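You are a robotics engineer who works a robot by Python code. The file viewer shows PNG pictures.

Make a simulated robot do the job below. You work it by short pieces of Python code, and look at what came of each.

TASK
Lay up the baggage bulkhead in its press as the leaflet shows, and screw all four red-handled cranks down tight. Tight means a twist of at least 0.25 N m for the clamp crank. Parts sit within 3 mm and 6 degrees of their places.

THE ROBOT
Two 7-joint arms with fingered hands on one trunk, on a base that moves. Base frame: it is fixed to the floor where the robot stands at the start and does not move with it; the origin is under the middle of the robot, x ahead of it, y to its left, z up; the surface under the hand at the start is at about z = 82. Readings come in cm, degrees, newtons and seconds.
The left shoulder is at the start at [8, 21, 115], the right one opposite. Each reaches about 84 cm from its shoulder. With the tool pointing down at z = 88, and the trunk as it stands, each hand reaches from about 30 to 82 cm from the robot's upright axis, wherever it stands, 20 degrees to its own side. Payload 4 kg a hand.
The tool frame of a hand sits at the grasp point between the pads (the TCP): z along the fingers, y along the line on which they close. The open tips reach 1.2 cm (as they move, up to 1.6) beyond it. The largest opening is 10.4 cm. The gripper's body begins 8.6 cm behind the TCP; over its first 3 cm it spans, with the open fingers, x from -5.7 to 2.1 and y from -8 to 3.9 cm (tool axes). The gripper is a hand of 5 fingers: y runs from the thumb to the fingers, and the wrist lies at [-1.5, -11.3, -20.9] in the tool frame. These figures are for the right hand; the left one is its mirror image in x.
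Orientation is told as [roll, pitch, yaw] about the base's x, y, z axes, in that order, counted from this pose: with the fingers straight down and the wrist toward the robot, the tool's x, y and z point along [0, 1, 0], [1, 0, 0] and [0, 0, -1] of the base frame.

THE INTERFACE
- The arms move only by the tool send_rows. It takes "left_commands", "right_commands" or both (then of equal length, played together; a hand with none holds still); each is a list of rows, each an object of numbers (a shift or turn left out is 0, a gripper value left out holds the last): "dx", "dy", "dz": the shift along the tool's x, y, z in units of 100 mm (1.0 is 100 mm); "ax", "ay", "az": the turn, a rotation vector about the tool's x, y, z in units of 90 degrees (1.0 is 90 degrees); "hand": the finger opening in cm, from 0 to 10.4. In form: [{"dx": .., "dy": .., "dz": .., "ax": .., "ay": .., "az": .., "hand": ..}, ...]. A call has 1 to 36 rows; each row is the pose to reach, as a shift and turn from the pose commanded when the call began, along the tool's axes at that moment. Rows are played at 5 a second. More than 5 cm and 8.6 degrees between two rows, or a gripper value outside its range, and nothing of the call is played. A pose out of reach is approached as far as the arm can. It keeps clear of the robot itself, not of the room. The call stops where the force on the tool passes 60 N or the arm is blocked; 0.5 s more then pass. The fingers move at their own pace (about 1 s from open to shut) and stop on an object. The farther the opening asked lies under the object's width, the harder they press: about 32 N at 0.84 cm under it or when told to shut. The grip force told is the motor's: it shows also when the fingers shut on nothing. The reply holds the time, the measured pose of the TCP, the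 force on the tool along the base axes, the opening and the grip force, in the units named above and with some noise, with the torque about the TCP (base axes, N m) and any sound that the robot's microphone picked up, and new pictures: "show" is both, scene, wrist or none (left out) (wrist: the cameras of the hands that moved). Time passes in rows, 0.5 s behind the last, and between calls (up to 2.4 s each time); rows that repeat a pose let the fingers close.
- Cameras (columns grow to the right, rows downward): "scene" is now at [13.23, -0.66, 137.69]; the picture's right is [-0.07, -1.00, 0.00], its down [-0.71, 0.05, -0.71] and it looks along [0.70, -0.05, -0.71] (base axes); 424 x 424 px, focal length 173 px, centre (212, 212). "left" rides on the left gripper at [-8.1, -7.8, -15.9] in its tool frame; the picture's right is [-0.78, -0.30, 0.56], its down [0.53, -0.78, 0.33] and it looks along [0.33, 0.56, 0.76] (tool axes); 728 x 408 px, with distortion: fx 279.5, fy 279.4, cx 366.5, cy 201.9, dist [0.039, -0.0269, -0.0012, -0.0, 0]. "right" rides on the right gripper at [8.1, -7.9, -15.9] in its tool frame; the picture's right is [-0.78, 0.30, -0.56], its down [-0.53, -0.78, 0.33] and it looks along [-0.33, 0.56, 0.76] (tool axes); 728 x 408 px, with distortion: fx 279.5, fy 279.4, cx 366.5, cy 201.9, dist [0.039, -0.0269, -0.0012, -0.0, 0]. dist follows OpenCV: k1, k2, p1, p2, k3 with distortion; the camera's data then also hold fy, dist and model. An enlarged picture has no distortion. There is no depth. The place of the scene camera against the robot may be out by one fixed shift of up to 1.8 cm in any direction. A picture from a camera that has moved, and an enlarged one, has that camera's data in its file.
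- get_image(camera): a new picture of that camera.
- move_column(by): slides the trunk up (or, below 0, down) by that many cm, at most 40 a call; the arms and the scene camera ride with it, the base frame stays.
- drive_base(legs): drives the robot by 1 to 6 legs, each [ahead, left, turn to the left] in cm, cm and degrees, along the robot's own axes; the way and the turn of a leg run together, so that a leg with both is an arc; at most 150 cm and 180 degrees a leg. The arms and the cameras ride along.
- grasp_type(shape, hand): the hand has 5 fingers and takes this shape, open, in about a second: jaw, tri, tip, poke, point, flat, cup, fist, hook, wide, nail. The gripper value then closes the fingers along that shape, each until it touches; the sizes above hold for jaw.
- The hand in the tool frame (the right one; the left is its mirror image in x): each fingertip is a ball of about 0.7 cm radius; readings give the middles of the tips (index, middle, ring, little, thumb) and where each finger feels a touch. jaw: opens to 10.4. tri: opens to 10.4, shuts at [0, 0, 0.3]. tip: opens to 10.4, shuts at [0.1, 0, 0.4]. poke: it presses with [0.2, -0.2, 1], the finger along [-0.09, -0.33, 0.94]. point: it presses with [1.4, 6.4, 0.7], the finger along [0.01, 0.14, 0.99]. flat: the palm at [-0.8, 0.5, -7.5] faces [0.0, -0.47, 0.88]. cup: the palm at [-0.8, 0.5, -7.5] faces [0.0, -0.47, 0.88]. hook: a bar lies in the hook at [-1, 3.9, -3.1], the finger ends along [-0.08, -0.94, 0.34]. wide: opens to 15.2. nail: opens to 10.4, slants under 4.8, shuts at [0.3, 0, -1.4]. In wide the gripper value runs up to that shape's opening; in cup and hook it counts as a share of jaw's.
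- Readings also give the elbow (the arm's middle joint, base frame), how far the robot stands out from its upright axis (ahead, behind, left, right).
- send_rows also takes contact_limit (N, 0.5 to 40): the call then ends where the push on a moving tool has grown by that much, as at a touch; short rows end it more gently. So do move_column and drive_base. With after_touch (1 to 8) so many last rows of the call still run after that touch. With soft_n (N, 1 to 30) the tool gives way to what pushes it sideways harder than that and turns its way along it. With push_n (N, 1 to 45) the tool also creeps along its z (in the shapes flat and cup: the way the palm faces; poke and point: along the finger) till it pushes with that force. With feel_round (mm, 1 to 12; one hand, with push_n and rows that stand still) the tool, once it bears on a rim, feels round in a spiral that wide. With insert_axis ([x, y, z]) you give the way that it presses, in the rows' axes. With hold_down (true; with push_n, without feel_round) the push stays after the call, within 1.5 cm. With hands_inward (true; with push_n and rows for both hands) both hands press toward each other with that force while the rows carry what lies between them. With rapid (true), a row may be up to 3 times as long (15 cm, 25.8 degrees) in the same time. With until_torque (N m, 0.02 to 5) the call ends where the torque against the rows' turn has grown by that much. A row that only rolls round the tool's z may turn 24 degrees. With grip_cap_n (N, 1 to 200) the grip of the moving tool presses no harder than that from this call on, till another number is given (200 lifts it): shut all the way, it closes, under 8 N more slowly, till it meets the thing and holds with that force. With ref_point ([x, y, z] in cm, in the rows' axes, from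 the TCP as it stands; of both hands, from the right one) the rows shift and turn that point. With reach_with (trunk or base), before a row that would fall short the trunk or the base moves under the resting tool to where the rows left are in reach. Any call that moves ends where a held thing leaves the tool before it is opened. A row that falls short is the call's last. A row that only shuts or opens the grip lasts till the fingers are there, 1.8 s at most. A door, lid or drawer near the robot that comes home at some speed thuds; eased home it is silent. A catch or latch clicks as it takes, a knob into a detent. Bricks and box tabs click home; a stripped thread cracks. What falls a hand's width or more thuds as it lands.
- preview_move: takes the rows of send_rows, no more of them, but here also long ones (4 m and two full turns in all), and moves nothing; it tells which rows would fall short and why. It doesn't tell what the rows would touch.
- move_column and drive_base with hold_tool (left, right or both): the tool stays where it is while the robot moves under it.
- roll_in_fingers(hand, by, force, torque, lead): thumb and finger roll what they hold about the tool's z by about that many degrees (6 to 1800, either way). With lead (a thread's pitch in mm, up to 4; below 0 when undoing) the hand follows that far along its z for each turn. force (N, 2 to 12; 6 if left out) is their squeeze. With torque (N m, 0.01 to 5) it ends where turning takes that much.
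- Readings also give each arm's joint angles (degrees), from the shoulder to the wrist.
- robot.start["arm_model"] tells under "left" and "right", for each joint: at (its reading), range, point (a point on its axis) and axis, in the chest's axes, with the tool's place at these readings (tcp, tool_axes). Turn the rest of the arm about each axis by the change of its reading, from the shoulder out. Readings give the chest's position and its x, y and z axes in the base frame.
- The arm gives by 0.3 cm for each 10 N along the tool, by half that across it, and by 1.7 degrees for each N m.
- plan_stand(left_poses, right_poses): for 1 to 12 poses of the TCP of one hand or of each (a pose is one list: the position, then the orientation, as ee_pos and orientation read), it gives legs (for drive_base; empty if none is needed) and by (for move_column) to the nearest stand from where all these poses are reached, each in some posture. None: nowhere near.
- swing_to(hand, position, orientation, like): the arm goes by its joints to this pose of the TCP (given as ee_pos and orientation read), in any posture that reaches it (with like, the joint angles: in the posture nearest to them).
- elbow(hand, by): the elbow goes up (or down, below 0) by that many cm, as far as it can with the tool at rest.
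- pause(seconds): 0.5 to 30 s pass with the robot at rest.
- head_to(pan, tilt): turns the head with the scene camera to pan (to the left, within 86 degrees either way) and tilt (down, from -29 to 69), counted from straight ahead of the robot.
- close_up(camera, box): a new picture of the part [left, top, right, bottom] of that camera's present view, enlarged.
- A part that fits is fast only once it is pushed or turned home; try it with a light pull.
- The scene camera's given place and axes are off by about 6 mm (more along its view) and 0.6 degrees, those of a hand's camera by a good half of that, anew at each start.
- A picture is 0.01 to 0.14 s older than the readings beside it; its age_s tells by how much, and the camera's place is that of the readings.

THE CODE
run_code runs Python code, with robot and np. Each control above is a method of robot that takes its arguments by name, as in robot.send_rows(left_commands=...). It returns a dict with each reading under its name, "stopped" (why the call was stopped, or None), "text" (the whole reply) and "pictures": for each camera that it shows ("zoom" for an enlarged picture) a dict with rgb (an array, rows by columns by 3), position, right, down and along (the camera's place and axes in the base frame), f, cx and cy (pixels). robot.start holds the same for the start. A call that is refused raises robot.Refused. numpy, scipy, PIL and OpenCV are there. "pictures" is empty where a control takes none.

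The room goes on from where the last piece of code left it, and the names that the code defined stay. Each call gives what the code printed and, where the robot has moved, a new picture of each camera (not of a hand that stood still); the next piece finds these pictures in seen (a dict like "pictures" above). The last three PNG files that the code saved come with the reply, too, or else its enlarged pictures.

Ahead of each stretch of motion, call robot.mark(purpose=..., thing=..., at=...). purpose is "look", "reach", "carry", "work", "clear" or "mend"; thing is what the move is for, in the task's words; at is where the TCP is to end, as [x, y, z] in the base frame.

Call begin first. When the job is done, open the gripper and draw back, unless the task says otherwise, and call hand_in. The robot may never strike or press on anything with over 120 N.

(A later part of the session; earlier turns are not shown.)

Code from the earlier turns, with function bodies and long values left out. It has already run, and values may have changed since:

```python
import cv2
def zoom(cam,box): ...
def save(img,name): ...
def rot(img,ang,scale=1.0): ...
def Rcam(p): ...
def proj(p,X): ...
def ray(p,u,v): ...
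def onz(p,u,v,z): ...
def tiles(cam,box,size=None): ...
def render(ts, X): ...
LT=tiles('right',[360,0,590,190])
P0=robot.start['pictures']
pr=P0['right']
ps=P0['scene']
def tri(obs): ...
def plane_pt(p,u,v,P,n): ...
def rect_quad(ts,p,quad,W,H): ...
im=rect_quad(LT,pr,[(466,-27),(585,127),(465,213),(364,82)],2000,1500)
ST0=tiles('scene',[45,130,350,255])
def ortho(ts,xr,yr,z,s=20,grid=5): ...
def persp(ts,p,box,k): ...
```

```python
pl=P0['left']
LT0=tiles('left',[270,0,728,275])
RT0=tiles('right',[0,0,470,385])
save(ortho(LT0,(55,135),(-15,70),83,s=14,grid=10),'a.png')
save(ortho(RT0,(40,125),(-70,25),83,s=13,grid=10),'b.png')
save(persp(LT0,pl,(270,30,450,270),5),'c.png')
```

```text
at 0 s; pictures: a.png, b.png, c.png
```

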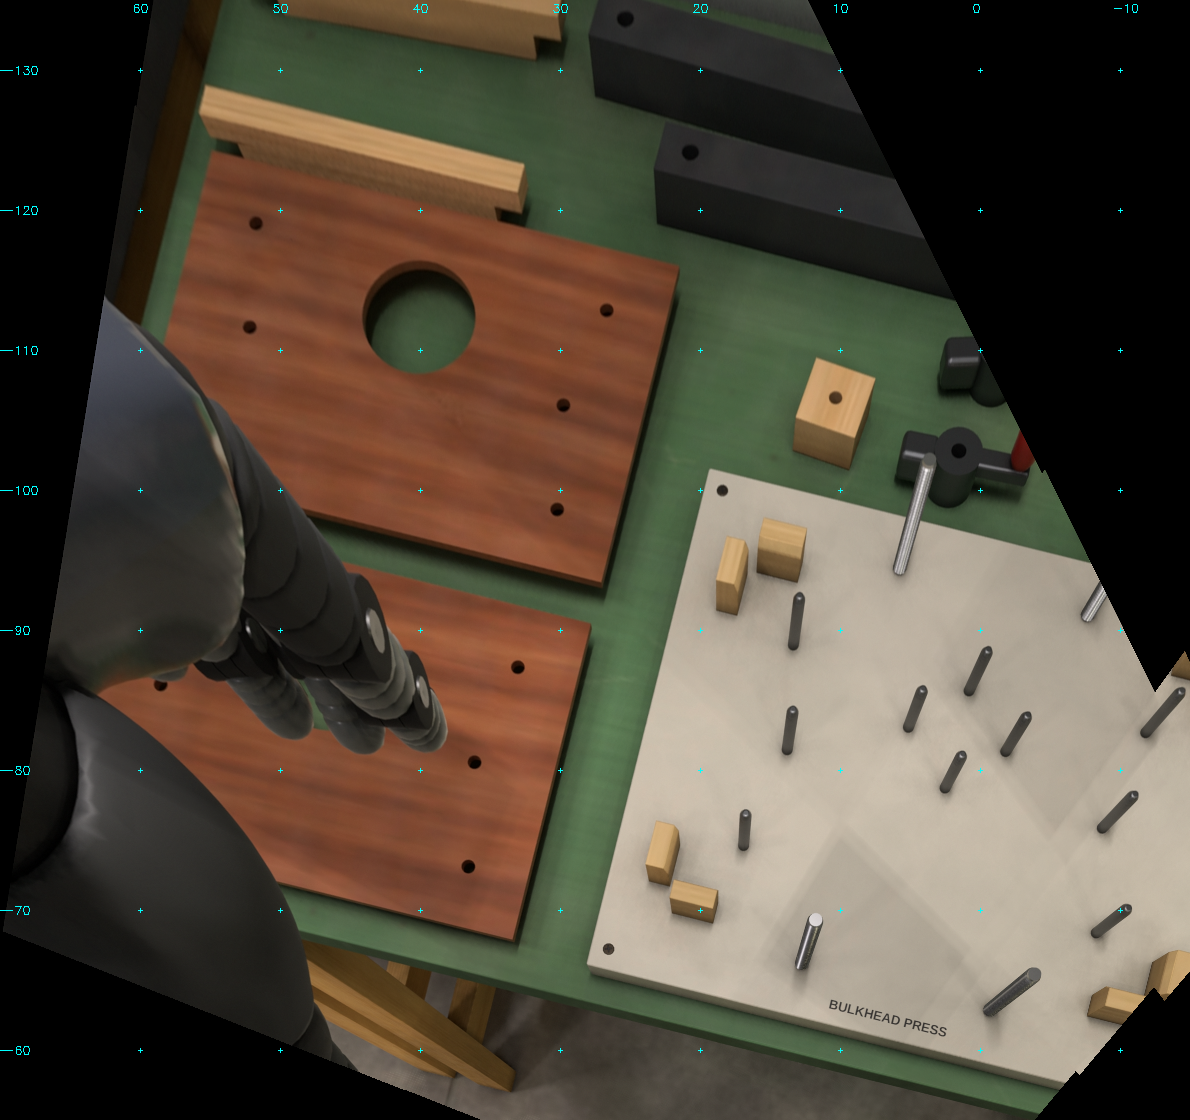

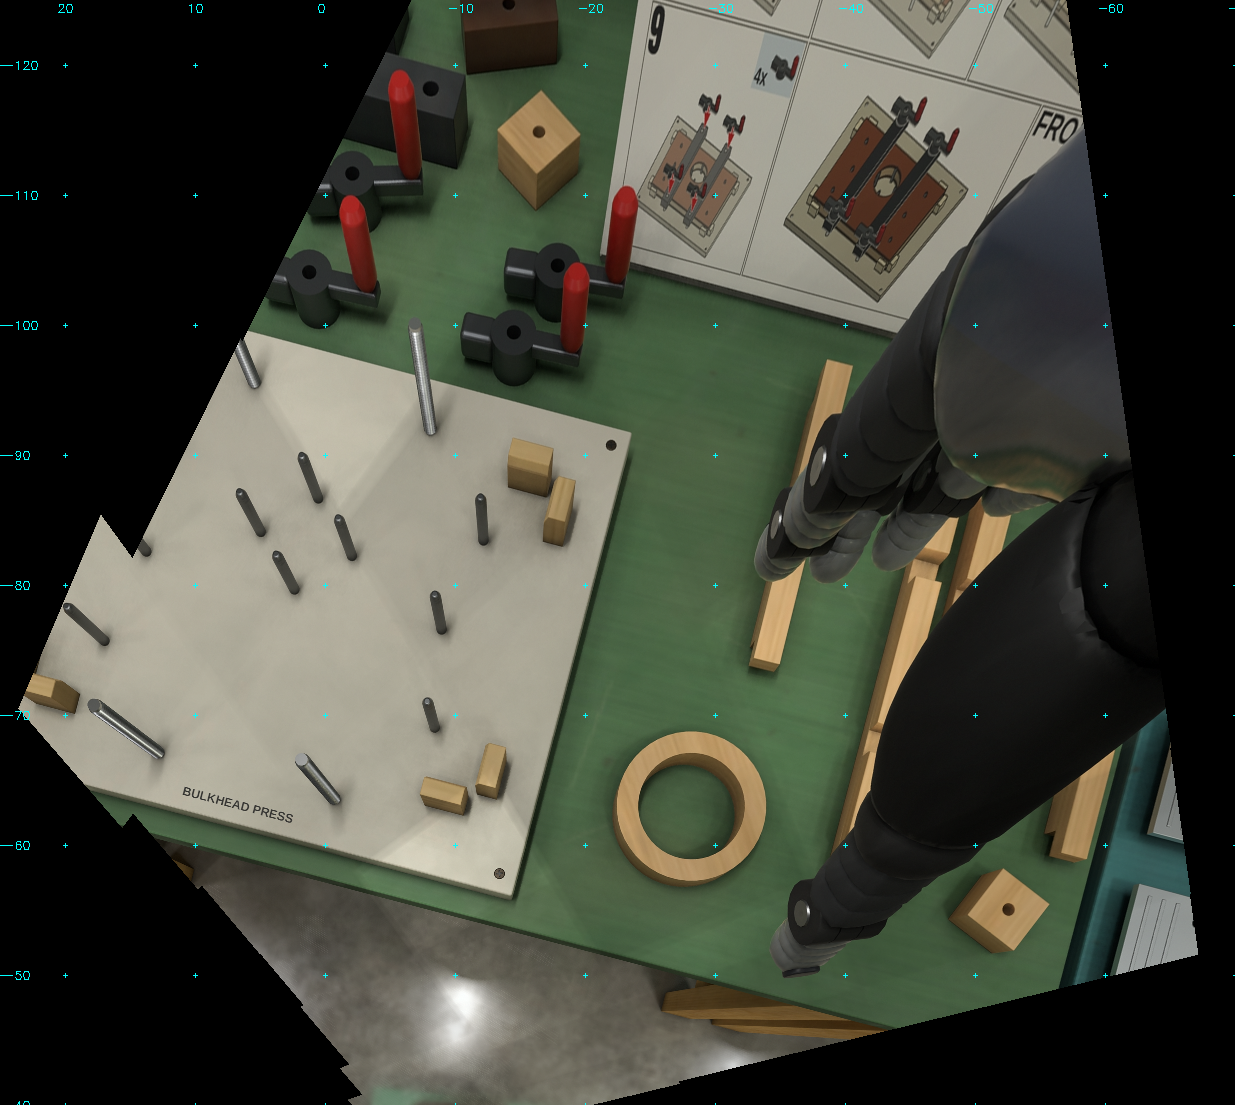

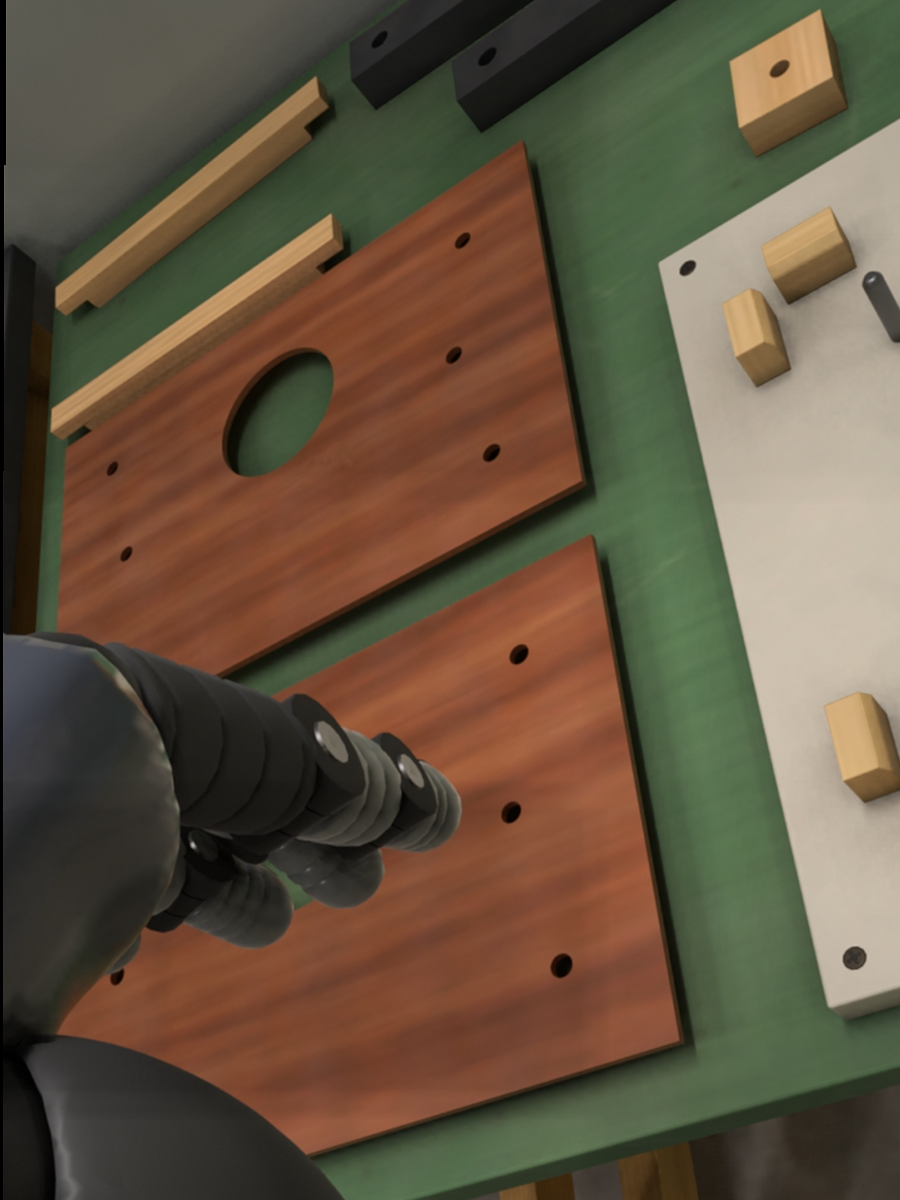

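```python
lib = r'''
import numpy as np, cv2, pickle
from PIL import Image
from scipy.spatial.transform import Rotation as Ro
from scipy.optimize import least_squares
np.set_printoptions(precision=2,suppress=True,linewidth=170)
def orth(R):
    U,_,Vt=np.linalg.svd(R); return U@Vt
if 'CAL' not in globals():
    CAL={'scene':np.zeros(6),'left':np.zeros(6),'right':np.zeros(6)}; VIEWS={}; OBS=[]; PTS={}; DV={}
def corr_pose(cam,pos,R,d=None,cal=None):
    c=(CAL if cal is None else cal)[cam]
    if d is not None: c=c+d
    return pos+c[:3]@R, Ro.from_rotvec(np.radians(c[3:])).as_matrix()@R
class View:
    def __init__(s,name,cam,ts):
        s.name=name; s.cam=cam; s.raw=ts
        s.pos0=np.mean([t['position'] for t in ts],0); s.R0=orth(np.mean([Rcam(t) for t in ts],0))
        VIEWS[name]=s
    def pose(s): return corr_pose(s.cam,s.pos0,s.R0,DV.get(s.name))
    def ts(s):
        p,R=s.pose(); return [dict(t,position=p,right=R[0],down=R[1],along=R[2]) for t in s.raw]
    def n(s,X):
        p,R=s.pose(); c=(np.asarray(X,float)-p)@R.T; return c[...,:2]/c[...,2:]
    def ray(s,n):
        p,R=s.pose(); d=np.array([n[0],n[1],1.0])@R; return p,d/np.linalg.norm(d)
    def onz(s,n,z):
        p,d=s.ray(n); return p+d*(z-p[2])/d[2]
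def patch(v,C,half,s=40,ang=0):
    hx,hy=(half,half) if np.isscalar(half) else half
    a=np.radians(ang); ex=np.array([np.cos(a),np.sin(a),0]); ey=np.array([-np.sin(a),np.cos(a),0])
    r=hx-(np.arange(int(2*hx*s))+0.5)/s; c=hy-(np.arange(int(2*hy*s))+0.5)/s
    X=np.asarray(C,float)+r[:,None,None]*ex+c[None,:,None]*ey
    return render(v.ts(),X),X
def blob(v,C,half=1.6,rad=0.5,show=None):
    C=np.array(C,float)
    for it,(h,s) in enumerate([(half,20),(rad*1.9,60)]):
        im,X=patch(v,C,h,s); g=im.astype(np.float32)@np.array([0.6,0.3,0.1],np.float32)
        if it==0:
            if (im.max(-1)==0).mean()>0.3: return None
            d=cv2.GaussianBlur(g,(0,0),rad*s*0.55)-cv2.GaussianBlur(g,(0,0),rad*s*1.4)
            d[im.max(-1)==0]=0
            i,j=np.unravel_index(np.argmin(d),d.shape); C=X[i,j].copy()
        else:
            g=cv2.GaussianBlur(g,(0,0),1.2)
            rr=np.linalg.norm(X-C,axis=-1)
            bg=np.median(g[(rr>rad*1.35)&(rr<rad*1.8)]); fg=np.percentile(g[rr<rad*0.7],75)
            m=((g<(bg+fg)/2)&(rr<rad*1.8)).astype(np.uint8)
            cs,_=cv2.findContours(m,cv2.RETR_EXTERNAL,cv2.CHAIN_APPROX_NONE)
            if not cs: return None
            c=cv2.convexHull(max(cs,key=cv2.contourArea)); mm=np.zeros_like(m); cv2.fillPoly(mm,[c],1)
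            C=X[mm>0].mean(0); dia=2*np.sqrt(mm.sum()/np.pi)/s
            if show is not None:
                im=np.ascontiguousarray(im); cv2.polylines(im,[c],True,(0,255,0),1); show.append(cv2.resize(im,(110,110)))
    return C,dia
def addobs(v,name,X,sig=1.0):
    global OBS
    OBS=[o for o in OBS if not(o[0]==v.name and o[1]==name)]
    OBS.append((v.name,name,v.n(X),sig))
    if name not in PTS: PTS[name]=np.array(X,float)
def sheet(ims,name,n=12):
    h=max(i.shape[0] for i in ims); w=max(i.shape[1] for i in ims); n=min(n,len(ims))
    out=np.zeros((h*((len(ims)+n-1)//n),w*n,3),np.uint8)
    for k,i in enumerate(ims): out[k//n*h:k//n*h+i.shape[0],k%n*w:k%n*w+i.shape[1]]=i
    save(out,name)
'''
open('lib1.py','w').write(lib); exec(lib)
print(np.std([t['position'] for t in ST0],0),np.std([t['position'] for t in LT0],0),np.std([Rcam(t) for t in LT0],0))
s0=View('s0','scene',ST0); l0=View('l0','left',LT0); r0=View('r0','right',RT0)
def px(c,r,xr,yr,s,z): return np.array([xr[1]-r/s,yr[1]-c/s,z])
S=lambda c,r: px(c,r,(50,125),(-70,75),11,82)
L=lambda c,r: px(c,r,(55,135),(-15,70),14,83)
Rr=lambda c,r: px(c,r,(40,125),(-70,25),13,83)
g={'scFL':{s0:S(544,601),l0:L(608,949)},'scBL':{s0:S(640,233),l0:L(722,490)},'scFR':{s0:S(989,716),r0:Rr(499,873)},'scBR':{s0:S(1086,348),r0:Rr(611,445)},
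'A1':{s0:S(434,535),l0:L(468,866)},'A2':{s0:S(440,451),l0:L(474,762)},'A3':{s0:S(476,376),l0:L(517,667)},'A4':{s0:S(156,463)},'A5':{s0:S(191,387)},
'B1':{s0:S(508,249),l0:L(557,509)},'B2':{s0:S(514,165),l0:L(563,405)},'B3':{s0:S(550,89),l0:L(606,310)},'B4':{s0:S(230,178)},'B5':{s0:S(265,102),l0:L(249,327)},'B6':{s0:S(271,18),l0:L(255,223)},
'lb1':{s0:S(731,159),l0:L(835,397)},'lb2':{s0:S(1025,80),r0:Rr(538,131)},'lb3':{s0:S(1467,526)},'lb4':{s0:S(1429,745),r0:Rr(1008,909)},
'ck1':{s0:S(829,202),l0:L(958,450),r0:Rr(309,272)},'ck2':{s0:S(866,117),r0:Rr(352,173)},'ck3':{s0:S(1003,251),r0:Rr(513,332)},'ck4':{s0:S(1041,194),r0:Rr(557,265)},
'db1':{s0:S(1510,356)}}
sh=[]
for k,d in g.items():
    for v,C in d.items():
        b=blob(v,C,half=1.0,rad=0.48,show=sh)
        print(k,v.name,b[0],round(b[1],2)); addobs(v,k,b[0])
sheet(sh,'a.png')
```

```text
[0. 0. 0.] [0. 0. 0.] [[0. 0. 0.]
 [0. 0. 0.]
 [0. 0. 0.]]
scFL s0 [70.39 25.55 82.  ] 0.79
scFL l0 [67.24 26.57 83.  ] 0.83
scBL s0 [103.76  16.84  82.  ] 0.8
scBL l0 [100.    18.43  83.  ] 0.81
scFR s0 [ 59.92 -14.92  82.  ] 0.81
scFR r0 [ 57.84 -13.39  83.  ] 0.86
scBR s0 [ 93.37 -23.73  82.  ] 0.79
scBR r0 [ 90.79 -21.98  83.  ] 0.84
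A1 s0 [76.35 35.55 82.  ] 0.93
A1 l0 [73.13 36.58 83.  ] 0.95
A2 s0 [83.97 35.01 82.  ] 0.94
A2 l0 [80.59 36.14 83.  ] 0.95
A3 s0 [90.85 31.78 82.  ] 0.94
A3 l0 [87.37 33.04 83.  ] 0.96
A4 s0 [82.88 60.81 82.  ] 0.94
A5 s0 [89.78 57.61 82.  ] 0.93
B1 s0 [102.35  28.78  82.  ] 0.94
B1 l0 [98.63 30.24 83.  ] 0.96
B2 s0 [109.95  28.23  82.  ] 0.94
B2 l0 [106.07  29.79  83.  ] 0.96
B3 s0 [116.87  24.98  82.  ] 0.93
B3 l0 [112.85  26.69  83.  ] 0.96
B4 s0 [108.83  54.08  82.  ] 0.94
B5 s0 [115.75  50.88  82.  ] 0.94
B5 l0 [111.65  52.2   83.  ] 0.95
B6 s0 [123.36  50.33  82.  ] 0.93
B6 l0 [119.07  51.74  83.  ] 0.95
lb1 s0 [110.52   8.54  82.  ] 0.9
lb1 l0 [106.62  10.35  83.  ] 0.93
lb2 s0 [117.73 -18.17  82.  ] 0.92
lb2 r0 [114.89 -16.42  83.  ] 0.95
lb3 s0 [ 77.19 -58.34  82.  ] 0.93
lb4 s0 [ 57.27 -54.93  82.  ] 0.94
lb4 r0 [ 55.08 -52.54  83.  ] 0.95
ck1 s0 [106.64  -0.34  82.  ] 1.03
ck1 l0 [102.83   1.54  83.  ] 1.07
ck1 r0 [104.1    1.25  83.  ] 1.1
ck2 s0 [114.34  -3.7   82.  ] 1.03
ck2 r0 [111.69  -2.07  83.  ] 1.1
ck3 s0 [102.16 -16.2   82.  ] 1.06
ck3 r0 [ 99.48 -14.48  83.  ] 1.1
ck4 s0 [107.38 -19.64  82.  ] 1.06
ck4 r0 [104.61 -17.87  83.  ] 1.09
db1 s0 [ 92.64 -62.28  82.  ] 0.89
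at 0 s; pictures: a.png
```

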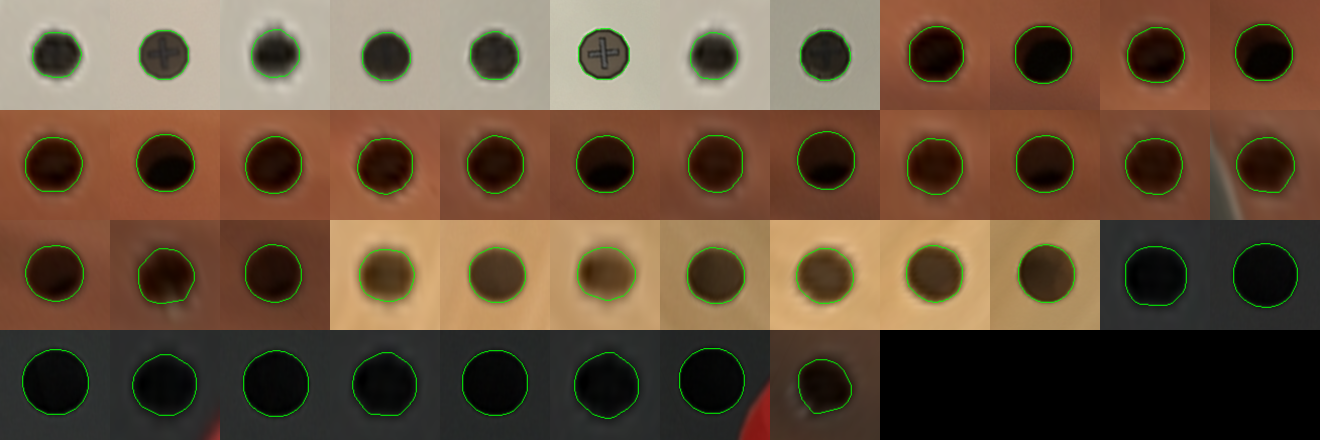

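```python
lib2=r'''
if 'LEVEL' not in globals():
    LEVEL={}; EXTRA=[]; FIXP={}
def ba(verbose=True,vs=(0.06,0.06)):
    from scipy.sparse import lil_matrix
    cnt={}
    for o in OBS: cnt[o[1]]=cnt.get(o[1],0)+1
    inlev={n for g in LEVEL.values() for n in g}
    names=[n for n in PTS if cnt.get(n,0)>=2 or (n in inlev and cnt.get(n,0)>=1) or (n in FIXP and cnt.get(n,0)>=1)]
    obs=[o for o in OBS if o[1] in names]
    vn=sorted({o[0] for o in obs}); cams=['scene','left','right']
    ni={n:i for i,n in enumerate(names)}; vi={n:i for i,n in enumerate(vn)}
    x0=np.concatenate([CAL[c] for c in cams]+[DV.get(v,np.zeros(6)) for v in vn]+[PTS[n] for n in names])
    o1=18; o2=18+6*len(vn)
    byv={v:[o for o in obs if o[0]==v] for v in vn}
    arr={v:(np.array([ni[o[1]] for o in byv[v]]),np.array([o[2] for o in byv[v]]),np.array([o[3] for o in byv[v]])) for v in vn}
    pri={'scene':np.array([1.1]*3+[0.6]*3),'left':np.array([.25]*3+[0.3]*3),'right':np.array([.25]*3+[0.3]*3)}
    def res(x,detail=False):
        cal={c:x[6*i:6*i+6] for i,c in enumerate(cams)}; P=x[o2:].reshape(-1,3); out=[]; det={}
        for v in vn:
            V=VIEWS[v]; d=x[o1+6*vi[v]:o1+6*vi[v]+6]
            p,R=corr_pose(V.cam,V.pos0,V.R0,d,cal); idx,n,sg=arr[v]
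            c=(P[idx]-p)@R.T; e=(c[:,:2]/c[:,2:]-n)
            f=1038 if V.cam=='scene' else 1100
            out.append((e*f/0.5/sg[:,None]).ravel()); det[v]=e*c[:,2:]
            k=getattr(V,'loose',1.0)
            out.append(d/np.array([vs[0]]*3+[vs[1]]*3)/k)
        for c in cams: out.append(cal[c]/pri[c])
        for g in LEVEL.values():
            z=np.array([P[ni[n],2] for n in g if n in ni])
            if len(z): out.append((z-z.mean())/0.015)
        for n,(X,sg) in FIXP.items():
            if n in ni: out.append((P[ni[n]]-X)/sg)
        for f in EXTRA: out.append(np.atleast_1d(f(lambda n:P[ni[n]])))
        return det if detail else np.concatenate(out)
    r=least_squares(res,x0,loss='soft_l1',f_scale=2.0,x_scale='jac',max_nfev=60)
    x=r.x
    for i,c in enumerate(cams): CAL[c]=x[6*i:6*i+6].copy()
    for v in vn: DV[v]=x[o1+6*vi[v]:o1+6*vi[v]+6].copy()
    for n in names: PTS[n]=x[o2+3*ni[n]:o2+3*ni[n]+3].copy()
    cov=np.linalg.pinv(r.jac.T@r.jac); sd=np.sqrt(np.diag(cov))
    global PSD
    PSD={n:sd[o2+3*ni[n]:o2+3*ni[n]+3] for n in names}
    if verbose:
        print('cost',round(r.cost,1),'nobs',len(obs))
        for i,c in enumerate(cams): print(c,CAL[c],'+-',sd[6*i:6*i+6])
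        det=res(x,True)
        for v in vn:
            e=np.linalg.norm(det[v],axis=1); k=np.argmax(e)
            print(v,len(e),'rms mm %.2f'%(10*np.sqrt((e**2).mean())),'worst',byv[v][k][1],'%.2f'%(10*e[k]),'dv',DV[v])
'''
open('lib2.py','w').write(lib2); exec(lib2)
LEVEL['board']=['scFL','scBL','scFR','scBR']
LEVEL['skins']=['A%d'%i for i in range(1,7)]+['B%d'%i for i in range(1,7)]
LEVEL['blocks']=['lb1','lb2','lb3','lb4','db1','db2']
LEVEL['cranks']=['ck1','ck2','ck3','ck4']
ba()
for n in PTS: print(n,PTS[n],PSD.get(n))
for a,b in [('scFL','scFR'),('scBL','scBR'),('scFL','scBL'),('scFR','scBR'),('A1','A4'),('B1','B4'),('B3','B6'),('B2','B5'),('B1','B3')]:
    d=PTS[a]-PTS[b]; print(a,b,np.linalg.norm(d),np.degrees(np.arctan2(d[1],d[0])))
```

```text
cost 3.8 nobs 44
scene [-0.41  0.93 -1.07  0.07  0.55  0.18] +- [0.26 0.3  0.43 0.16 0.2  0.19]
left [-0.01 -0.23  0.04 -0.28 -0.07 -0.15] +- [0.23 0.24 0.2  0.23 0.2  0.21]
right [-0.12  0.08 -0.06 -0.04  0.07  0.43] +- [0.24 0.22 0.2  0.18 0.23 0.22]
l0 12 rms mm 0.02 worst A2 0.03 dv [-0.   -0.01  0.   -0.01 -0.   -0.01]
r0 8 rms mm 0.02 worst ck1 0.04 dv [-0.01  0.   -0.   -0.    0.    0.01]
s0 24 rms mm 0.06 worst ck1 0.13 dv [-0.    0.   -0.    0.    0.01  0.  ]
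scFL [67.49 26.26 83.37] [0.36 0.37 0.53]
scBL [100.1   18.01  83.37] [0.7  0.36 0.53]
scFR [ 57.46 -13.39  83.37] [0.26 0.29 0.53]
scBR [ 90.04 -21.65  83.37] [0.58 0.39 0.53]
A1 [73.5  36.26 83.18] [0.43 0.49 0.55]
A2 [80.96 35.79 83.18] [0.5  0.49 0.55]
A3 [87.73 32.66 83.18] [0.57 0.46 0.55]
A4 [79.83 61.27 83.18] [0.55 0.78 0.55]
A5 [86.62 58.15 83.18] [0.61 0.75 0.55]
B1 [99.01 29.81 83.18] [0.71 0.46 0.55]
B2 [106.47  29.33  83.18] [0.8  0.47 0.55]
B3 [113.25  26.2   83.18] [0.88 0.45 0.55]
B4 [105.34  54.81  83.18] [0.83 0.74 0.55]
B5 [112.15  51.7   83.18] [0.91 0.72 0.55]
B6 [119.6   51.22  83.18] [1.01 0.73 0.55]
lb1 [106.54   9.94  83.47] [0.78 0.34 0.54]
lb2 [113.51 -15.99  83.47] [0.88 0.39 0.54]
lb3 [ 74.31 -55.25  83.47] [0.47 0.72 0.54]
lb4 [ 55.   -52.15  83.47] [0.31 0.68 0.54]
ck1 [102.59   1.25  83.58] [0.72 0.31 0.54]
ck2 [110.04  -1.95  83.58] [0.82 0.33 0.54]
ck3 [ 98.24 -14.19  83.58] [0.67 0.35 0.54]
ck4 [103.3  -17.48  83.58] [0.74 0.38 0.54]
db1 [ 89.28 -58.9   83.47] [0.63 0.77 0.54]
scFL scFR 40.8953193229861 75.80442320728672
scBL scBR 40.91371368858802 75.77614747138286
scFL scBL 33.63781438686637 165.79913895998675
scFR scBR 33.61763000692653 165.76779406949578
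A1 A4 25.797861643965486 -104.19970244215898
B1 B4 25.78982334918445 -104.21117083029293
B3 B6 25.813603994280832 -104.23312863272365
B2 B5 23.079543358938047 -104.24834334375318
B1 B3 14.69708211128459 165.77842248951092
at 0 s; pictures: none, as the robot has not moved
```

```python
lib3=r'''
def setT():
    global TO,TA,TR
    P=np.array([PTS[n] for n in ['scFL','scBL','scFR','scBR']]); TO=P.mean(0)*[1,1,0]
    a=(P[1]+P[3]-P[0]-P[2]); b=(P[0]+P[1]-P[2]-P[3])
    TA=(np.degrees(np.arctan2(a[1],a[0]))+np.degrees(np.arctan2(b[1],b[0]))-90)/2
    TR=Ro.from_euler('z',TA,degrees=True).as_matrix()
def W(x,y=None,z=None):
    p=np.asarray(x,float) if y is None else np.array([x,y,z],float)
    return TO+p@TR.T
def T(X): return (np.asarray(X,float)-TO)@TR
def top(v,xr,yr,z,s=20,grid=5,gain=1.0):
    C=W((xr[0]+xr[1])/2,(yr[0]+yr[1])/2,z)
    im,X=patch(v,C,((xr[1]-xr[0])/2,(yr[1]-yr[0])/2),s,TA)
    if gain!=1: im=(255*(im/255.)**(1/gain)).astype(np.uint8)
    im=np.ascontiguousarray(im)
    if grid:
        for x in np.arange(np.ceil(xr[0]/grid)*grid,xr[1],grid):
            r=int(round((xr[1]-x)*s-0.5)); cv2.putText(im,'%g'%x,(2,r+4),0,0.4,(0,255,255),1)
            for y in np.arange(np.ceil(yr[0]/grid)*grid,yr[1],grid):
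                c=int(round((yr[1]-y)*s-0.5)); cv2.drawMarker(im,(c,r),(0,255,255),cv2.MARKER_CROSS,5,1)
        for y in np.arange(np.ceil(yr[0]/grid)*grid,yr[1],grid):
            c=int(round((yr[1]-y)*s-0.5)); cv2.putText(im,'%g'%y,(c-8,12),0,0.4,(0,255,255),1)
    return im
def look(v,C,half,npx=700,gain=1.0,marks=None,segs=None):
    # virtual upright camera aimed at world point C, half = half width in cm at that distance
    p,R=v.pose(); C=np.asarray(C,float); a=C-p; D=np.linalg.norm(a); a/=D
    r=np.cross(a,[0,0,1.]); r/=np.linalg.norm(r); d=np.cross(a,r)
    hw,hh=(half,half) if np.isscalar(half) else half
    s=npx/(2*hw); nh=int(2*hh*s)
    u=(np.arange(npx)+0.5)/s-hw; w=(np.arange(nh)+0.5)/s-hh
    X=C+u[None,:,None]*r+w[:,None,None]*d
    im=render(v.ts(),X)
    if gain!=1: im=(255*(im/255.)**(1/gain)).astype(np.uint8)
    im=np.ascontiguousarray(im)
    def pj(M):
        q=np.asarray(M,float)-p; return np.array([(q@r/(q@a)*D+hw)*s-0.5,(q@d/(q@a)*D+hh)*s-0.5])
    for M in (marks if marks is not None else []):
        cv2.drawMarker(im,tuple(int(round(t)) for t in pj(M)),(0,255,0),cv2.MARKER_CROSS,9,1)
    for A,B in (segs if segs is not None else []):
        cv2.line(im,tuple(int(round(t*16)) for t in pj(A)),tuple(int(round(t*16)) for t in pj(B)),(0,255,0),1,cv2.LINE_AA,4)
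    global LOOKX
    LOOKX=lambda c,rw:C+((c+0.5)/s-hw)*r+((rw+0.5)/s-hh)*d
    return im
def triv(obs):
    A=np.zeros((3,3)); b=np.zeros(3); rs=[]
    for v,X in obs:
        p,d=v.ray(v.n(X)); M=np.eye(3)-np.outer(d,d); A+=M; b+=M@p; rs.append((M,p))
    X=np.linalg.solve(A,b)
    return X,[round(float(np.linalg.norm(M@(X-p))),2) for M,p in rs]
'''
open('lib3.py','w').write(lib3); exec(lib3); setT(); print(TO,TA)
for n in PTS: print(n,T(PTS[n]))
save(top(s0,(-25,62),(-66,66),83.4,s=12),'a.png')
save(top(s0,(-20,26),(-24,24),83.37,s=24,grid=2),'b.png')
save(top(r0,(-20,26),(-24,24),83.37,s=24,grid=2),'c.png')
print(T([0.2,-0.2,0]))
```

```text
[78.77  2.31  0.  ] -14.213123310608164
scFL [-16.82  20.45  83.37]
scBL [16.82 20.46 83.37]
scFR [-16.81 -20.45  83.37]
scBR [ 16.81 -20.46  83.37]
A1 [-13.45  31.62  83.18]
A2 [-6.1  32.99 83.18]
A3 [ 1.23 31.63 83.18]
A4 [-13.45  57.41  83.18]
A5 [-6.1  56.06 83.18]
B1 [12.86 31.63 83.18]
B2 [20.21 33.   83.18]
B3 [27.56 31.63 83.18]
B4 [12.86 57.42 83.18]
B5 [20.23 56.08 83.18]
B6 [27.57 57.44 83.18]
lb1 [25.04 14.21 83.47]
lb2 [38.17 -9.21 83.47]
lb3 [  9.81 -56.89  83.47]
lb4 [ -9.68 -58.63  83.47]
ck1 [23.35  4.82 83.58]
ck2 [31.35  3.55 83.58]
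ck3 [ 22.93 -11.22  83.58]
ck4 [ 28.64 -13.16  83.58]
db1 [ 25.22 -56.75  83.47]
[-75.55 -21.72   0.  ]
at 0 s; pictures: a.png, b.png, c.png
```

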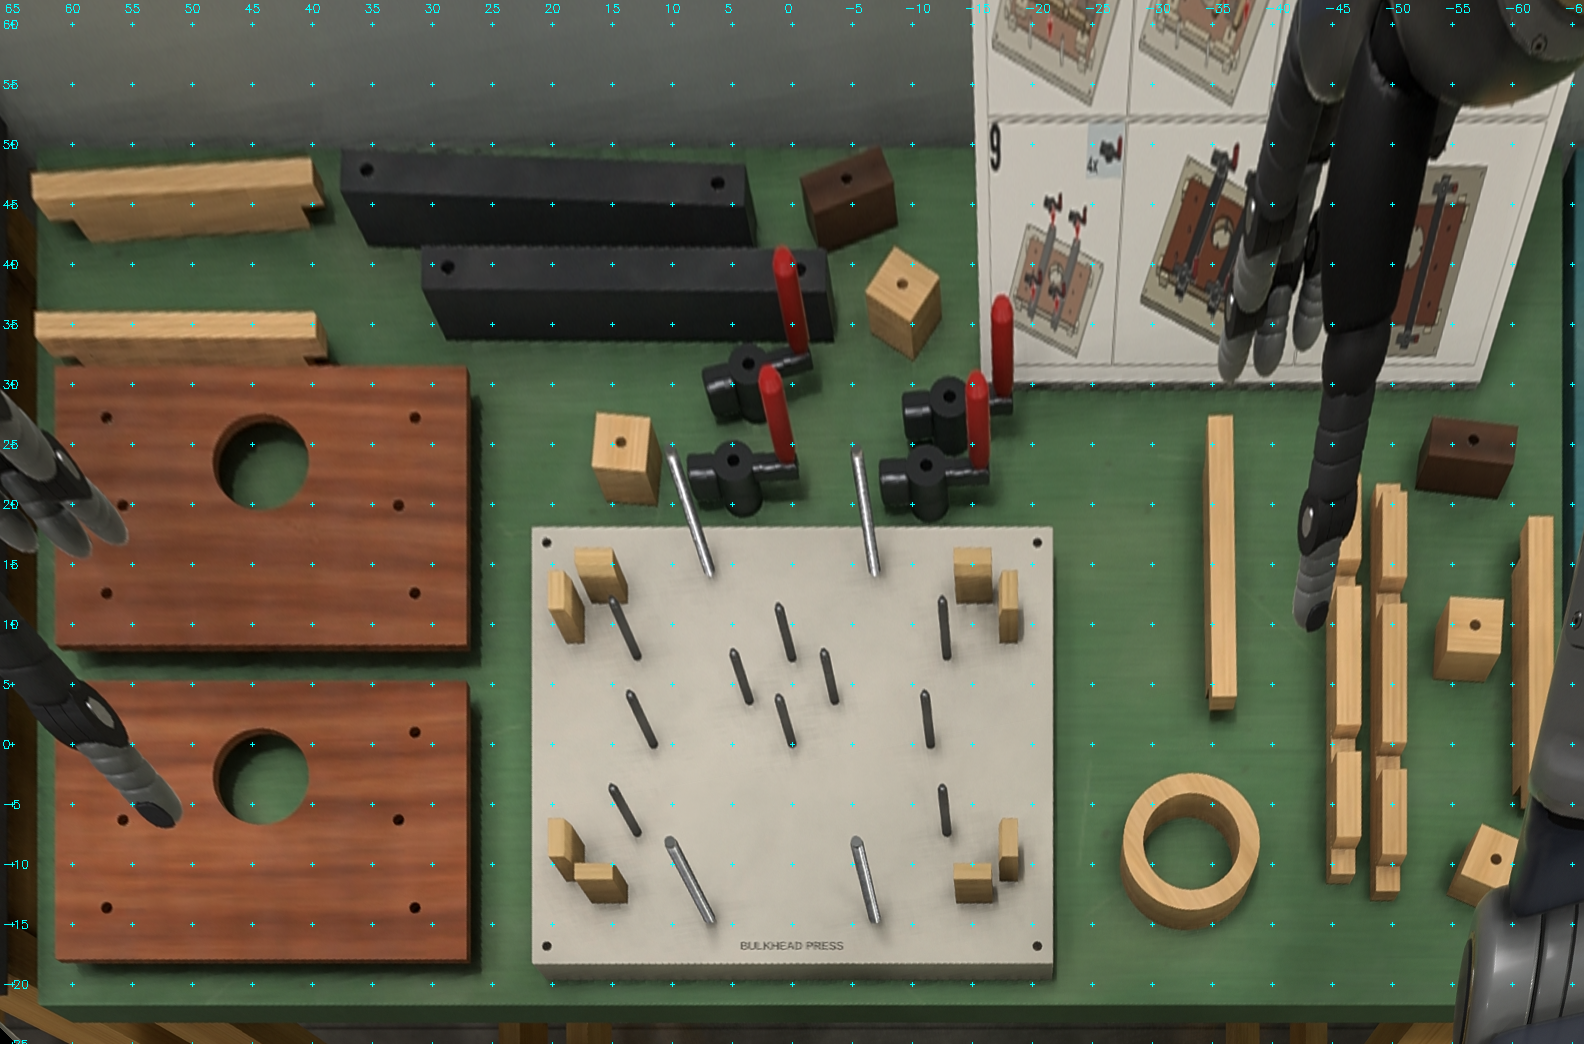

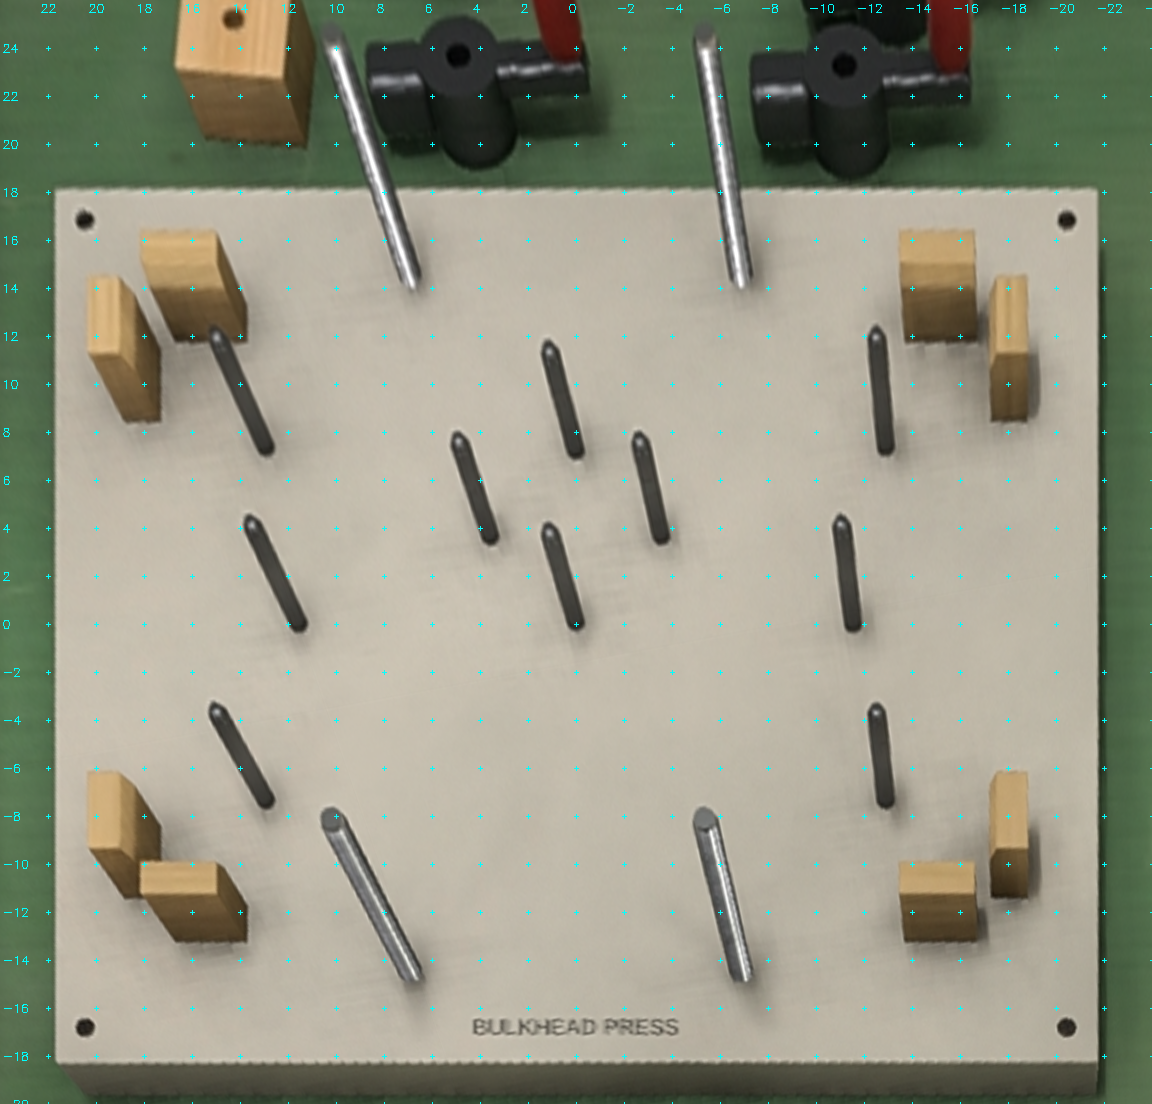

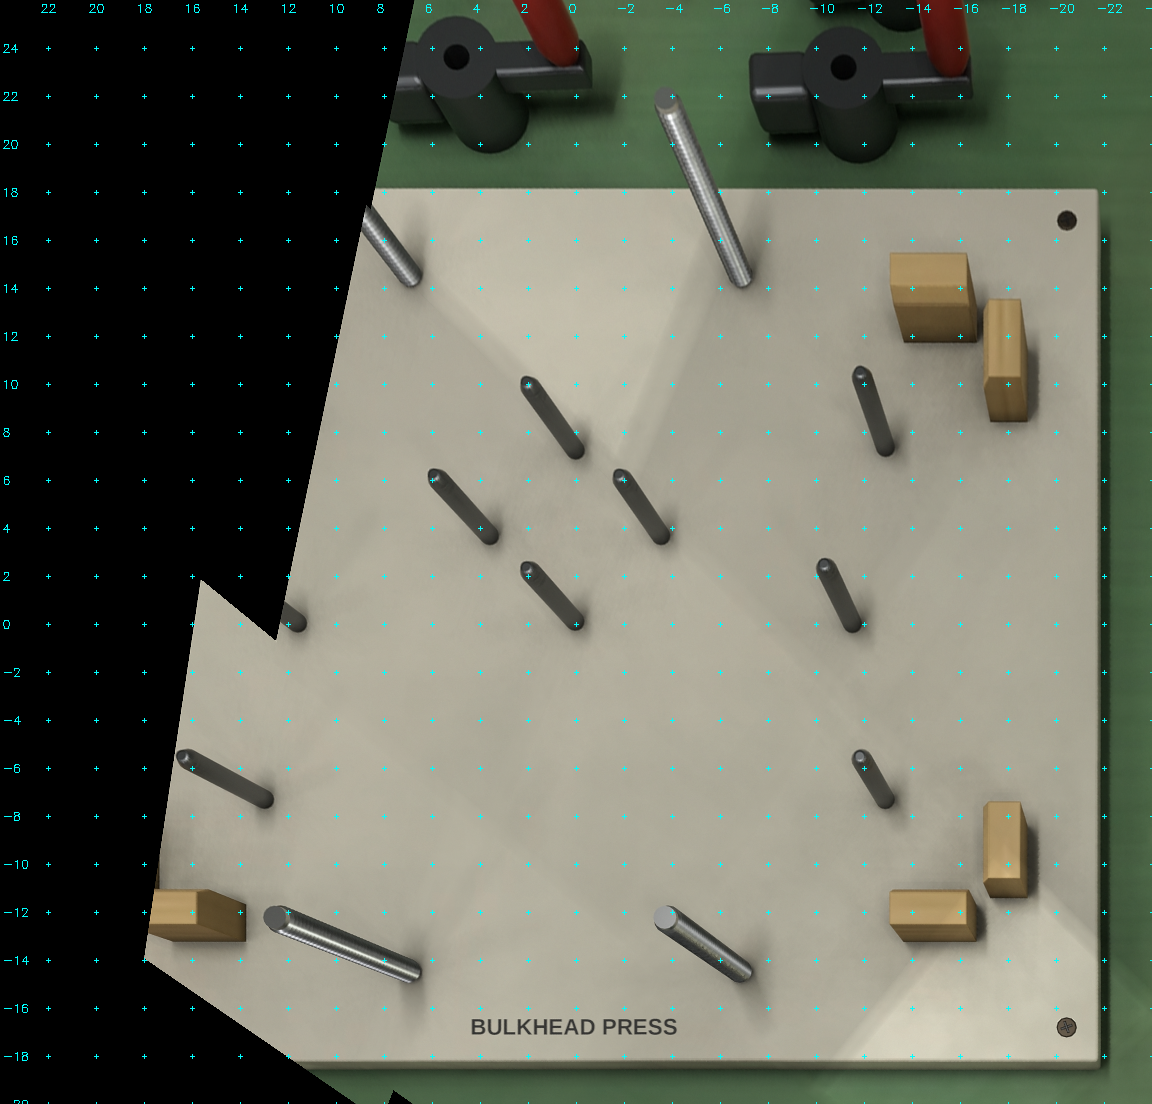

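```python
sb=zoom('scene',[140,300,290,424]); save(sb['rgb'],'a.png')
rb=zoom('right',[0,300,190,408]); lb=zoom('left',[538,300,728,408])
save(np.vstack([rb['rgb'],lb['rgb']]),'b.png')
sl=tiles('scene',[0,180,424,340],size=(145,145))
save(persp(sl,ps,(0,170,424,340),3.5),'c.png')
for p in (sb,rb,lb): print({k:v for k,v in p.items() if k!='rgb'},p['rgb'].shape)
r=robot.plan_stand(left_poses=[list(W(47,51,83))+[0,0,-14.2]]); print(r['text'])
r=robot.plan_stand(left_poses=[list(W(3,44,83))+[0,0,-14.2],list(W(9,0,86))+[0,0,-14.2]]); print(r['text'])
```

```text
{'position': array([ 13.23,  -0.66, 137.69]), 'right': array([-0.07, -1.  ,  0.  ]), 'down': array([-0.71,  0.05, -0.71]), 'along': array([ 0.7 , -0.05, -0.71]), 'f': 489.0, 'cx': 203.5, 'cy': -175.3, 'age_s': 0.042} (424, 424, 3)
{'position': array([ 46.72, -14.86, 124.52]), 'right': array([ 0.3 , -0.78,  0.56]), 'down': array([-0.78, -0.53, -0.33]), 'along': array([ 0.55, -0.33, -0.76]), 'f': 835.8, 'cx': 1242.8, 'cy': -290.5, 'age_s': 0.036} (409, 728, 3)
{'position': array([ 47.42,  18.74, 127.08]), 'right': array([-0.3 , -0.78, -0.56]), 'down': array([-0.78,  0.53, -0.33]), 'along': array([ 0.55,  0.33, -0.76]), 'f': 871.5, 'cx': -521.2, 'cy': -303.0, 'age_s': 0.049} (409, 728, 3)
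legs: [[67.5, 30.0, 0.0], [0.0, 0.0, -15.0]]
by: 0.0
legs: [[37.5, 0.0, 0.0]]
by: 0.0
at 0 s; pictures: scene, a.png, b.png, c.png
```

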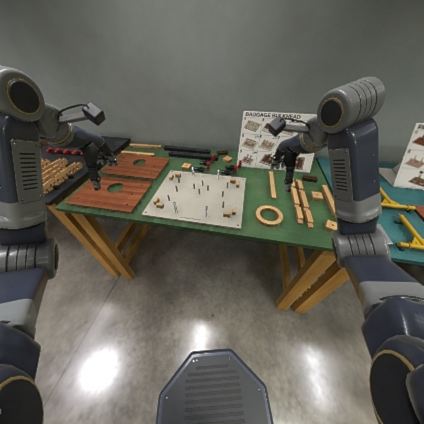

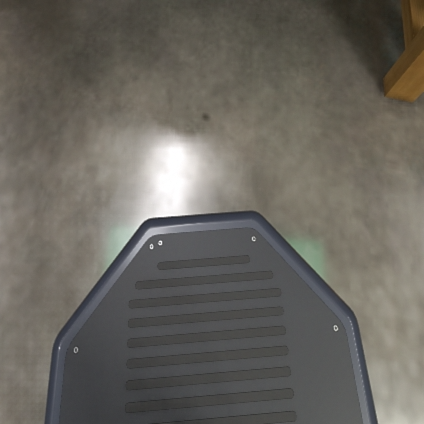

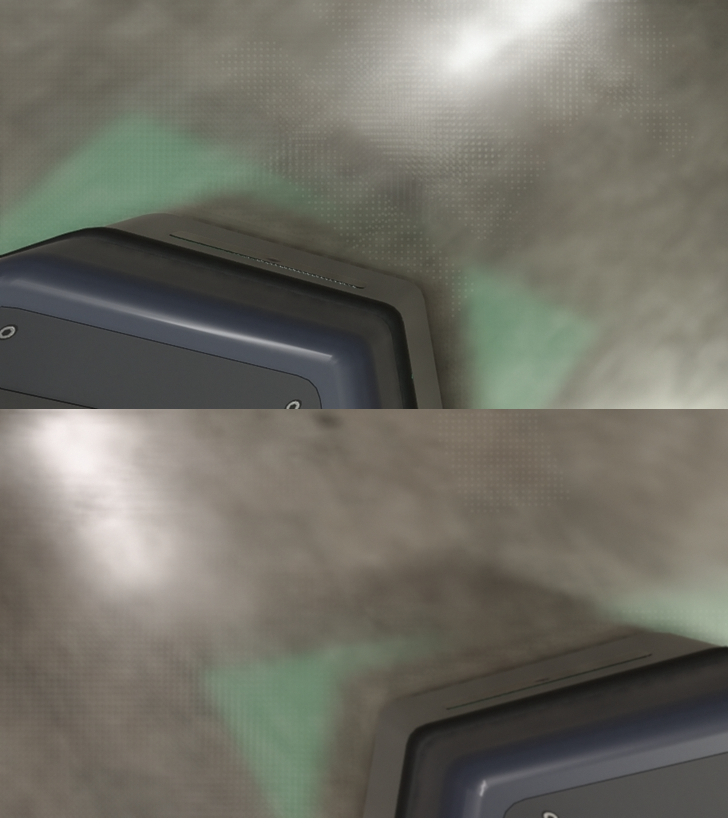

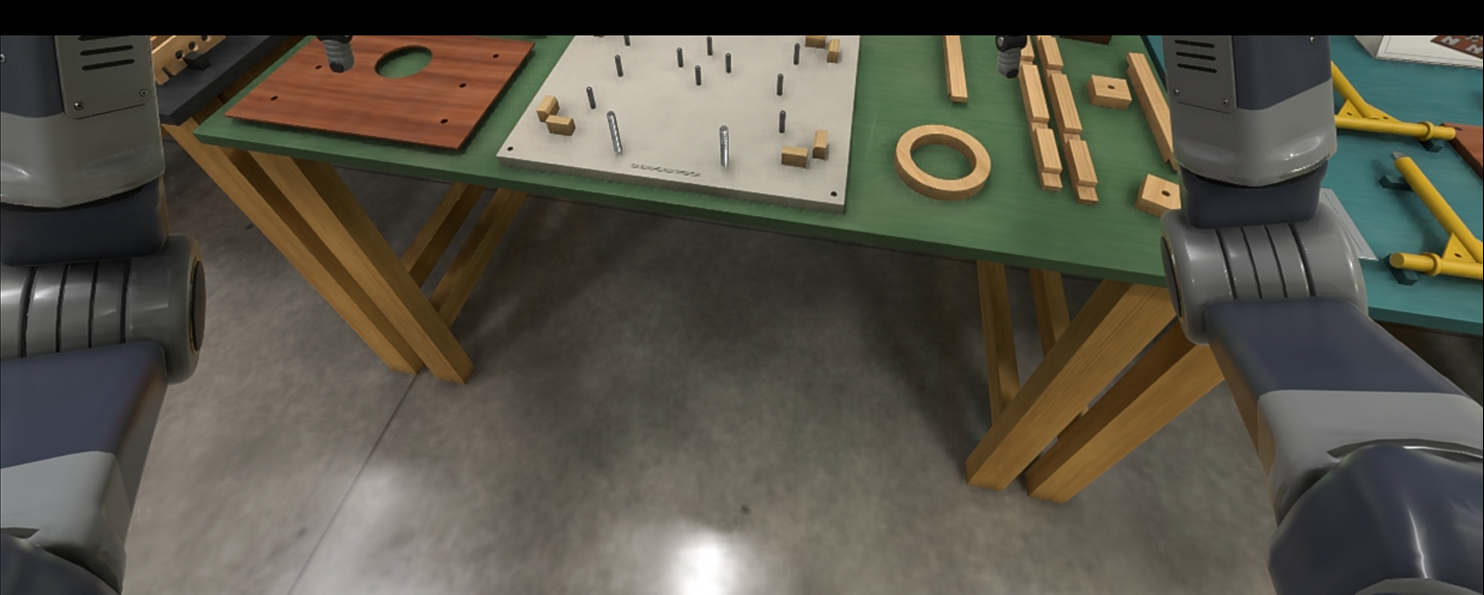

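```python
for u,v in [(132.9,279.4),(276.3,308.6),(119,277),(294,312)]:
    print(T(onz(ps,u,v,0)))
print(tri([(sb,258,212),(rb,400,305),(lb,650,238)])[0], tri([(sb,148,219),(rb,100,228),(lb,412,322)])[0])
lib4=r'''
AM=robot.start['arm_model']
R0=np.array([[0,1,0],[1,0,0],[0,0,-1.]]).T
def rpy2R(o): return Ro.from_euler('xyz',o,degrees=True).as_matrix()@R0
def R2rpy(R): return Ro.from_matrix(R@R0.T).as_euler('xyz',degrees=True)
def fk(h,q):
    m=AM[h]; R=np.eye(3); t=np.zeros(3); pts=[]; ax=[]
    for i in range(7):
        a=np.array(m['axis'][i]); p=np.array(m['point'][i]); pts.append(R@p+t); ax.append(R@a)
        Ri=Ro.from_rotvec(a/np.linalg.norm(a)*np.radians(q[i]-m['at'][i])).as_matrix()
        t=t+R@(p-Ri@p); R=R@Ri
    return R@np.array(m['tcp'])+t, R@orth(np.array(m['tool_axes']).T), np.array(pts), np.array(ax)
def ik(h,p,R,q0=None,it=120):
    m=AM[h]; lo,hi=np.array(m['range']).T; q=np.array(m['at'] if q0 is None else q0,float)
    for k in range(it):
        pp,RR,pts,ax=fk(h,q); e=np.concatenate([p-pp,Ro.from_matrix(R@RR.T).as_rotvec()*25])
        if np.linalg.norm(e)<0.02: break
        J=np.vstack([np.cross(ax,pp-pts).T,ax.T*25]); free=np.ones(7)
        for _ in range(3):
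            Jf=J*free; dq=np.degrees(Jf.T@np.linalg.solve(Jf@Jf.T+2*np.eye(6),e))
            blk=((q>=hi-1e-6)&(dq>0))|((q<=lo+1e-6)&(dq<0))
            if not blk.any(): break
            free[blk]=0
        dq*=min(1,15/max(np.abs(dq).max(),1e-9)); q=np.clip(q+dq,lo,hi)
    return q,np.linalg.norm(e)
def reach(h,stand,pT,o,cz=115,q0=None):
    # stand (x,y) in T frame, heading along T x; o = rpy in T frame
    return ik(h,np.array(pT,float)-[stand[0]+0.2,stand[1],cz],rpy2R(o),q0)
'''
open('lib4.py','w').write(lib4); exec(lib4)
for cz in (115,105):
  print('chest',cz)
  for y in (-60,-40,-21,0,15):
    s=''
    for x in range(15,95,5):
        q,e=reach('right',(0,0),(x,y,84),(0,0,0),cz); s+=(' %2d'%x if e<0.1 else '  .')
    print(y,s)
print(reach('right',(0,0),(55,-5,84),(0,0,0)))
print(reach('right',(0,0),(30,-5,84),(0,0,0)))
for yaw in (-120,-90,-60,60,90,120): print(yaw,reach('right',(0,0),(50,-10,84),(0,0,yaw)),reach('right',(0,0),(50,-48,84),(0,0,yaw)))
```

```text
[-15.02  54.72   0.  ]
[-16.37 -57.77   0.  ]
[-15.2   66.89   0.  ]
[-16.38 -70.01   0.  ]
[25.68 -9.87 10.94] [26.02  9.89 17.59]
chest 115
-60  15 20 25 30 35 40 45 50 55 60  .  .  .  .  .  .
-40   .  . 25 30 35 40 45 50 55 60 65 70  .  .  .  .
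-21   .  .  . 30 35 40 45 50 55 60 65 70 75  .  .  .
0  15 20 25 30 35 40 45 50 55 60 65 70 75  .  .  .
15  15 20 25 30 35 40 45 50 55 60 65  .  .  .  .  .
chest 105
-60   . 20 25 30 35 40 45 50 55 60  .  .  .  .  .  .
-40   .  .  . 30 35 40 45 50 55 60 65 70 75  .  .  .
-21   .  .  .  . 35 40 45 50 55 60 65 70 75  .  .  .
0  15 20 25 30 35 40 45 50 55 60 65 70 75  .  .  .
15  15 20 25 30 35 40 45 50 55 60 65  .  .  .  .  .
(array([ 12.41,  40.54, -51.26,  89.14,   8.03, -86.1 ,  41.21]), np.float64(7.573471934953413e-05))
(array([  40.07,   28.25, -107.72,  132.05,   -8.69, -110.52,   68.84]), np.float64(0.0011907045270652956))
-120 (array([   0.86,   82.99, -101.52,   51.57,   86.01, -113.32,  170.67]), np.float64(0.000277839130089764)) (array([  47.53,   66.1 ,  -70.43,   58.6 ,   27.63, -113.37,  118.49]), np.float64(0.0009389754521949826))
-90 (array([   5.95,   78.8 ,  -95.69,   68.08,   64.6 , -113.7 ,  151.1 ]), np.float64(0.019110551986872115)) (array([  43.56,   43.67,  -37.11,   76.28,  -11.72, -104.35,   73.22]), np.float64(0.0005859637842157109))
-60 (array([  13.92,   66.36,  -85.13,   84.43,   35.3 , -114.22,  121.67]), np.float64(0.0070465470312685964)) (array([ 52.5 ,  36.91, -37.24,  87.04,  -3.53, -90.04,  43.24]), np.float64(0.0013993533749110981))
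60 (array([ 30.12,  36.07, -43.71,  91.23,  49.68, -86.61, -34.94]), np.float64(0.011782356255877851)) (array([  55.36,   59.68,  -28.83,   43.55,   62.35, -100.65,  -89.06]), np.float64(0.0025488165576620404))
90 (array([ 25.48,  45.34, -42.  ,  76.  ,  65.54, -95.68, -63.58]), np.float64(0.0017539808774704947)) (array([  45.69,   73.9 ,  -35.48,   14.89,   64.21, -108.08, -123.12]), np.float64(0.004494444733670417))
120 (array([  18.14,   55.13,  -43.69,   59.16,   73.61, -106.5 ,  -90.77]), np.float64(0.0008598725381922783)) (array([  37.17,   80.12,  -55.18,    2.  ,   70.64, -112.84, -153.41]), np.float64(1.3799747631105361))
at 0 s; pictures: none, as the robot has not moved
```

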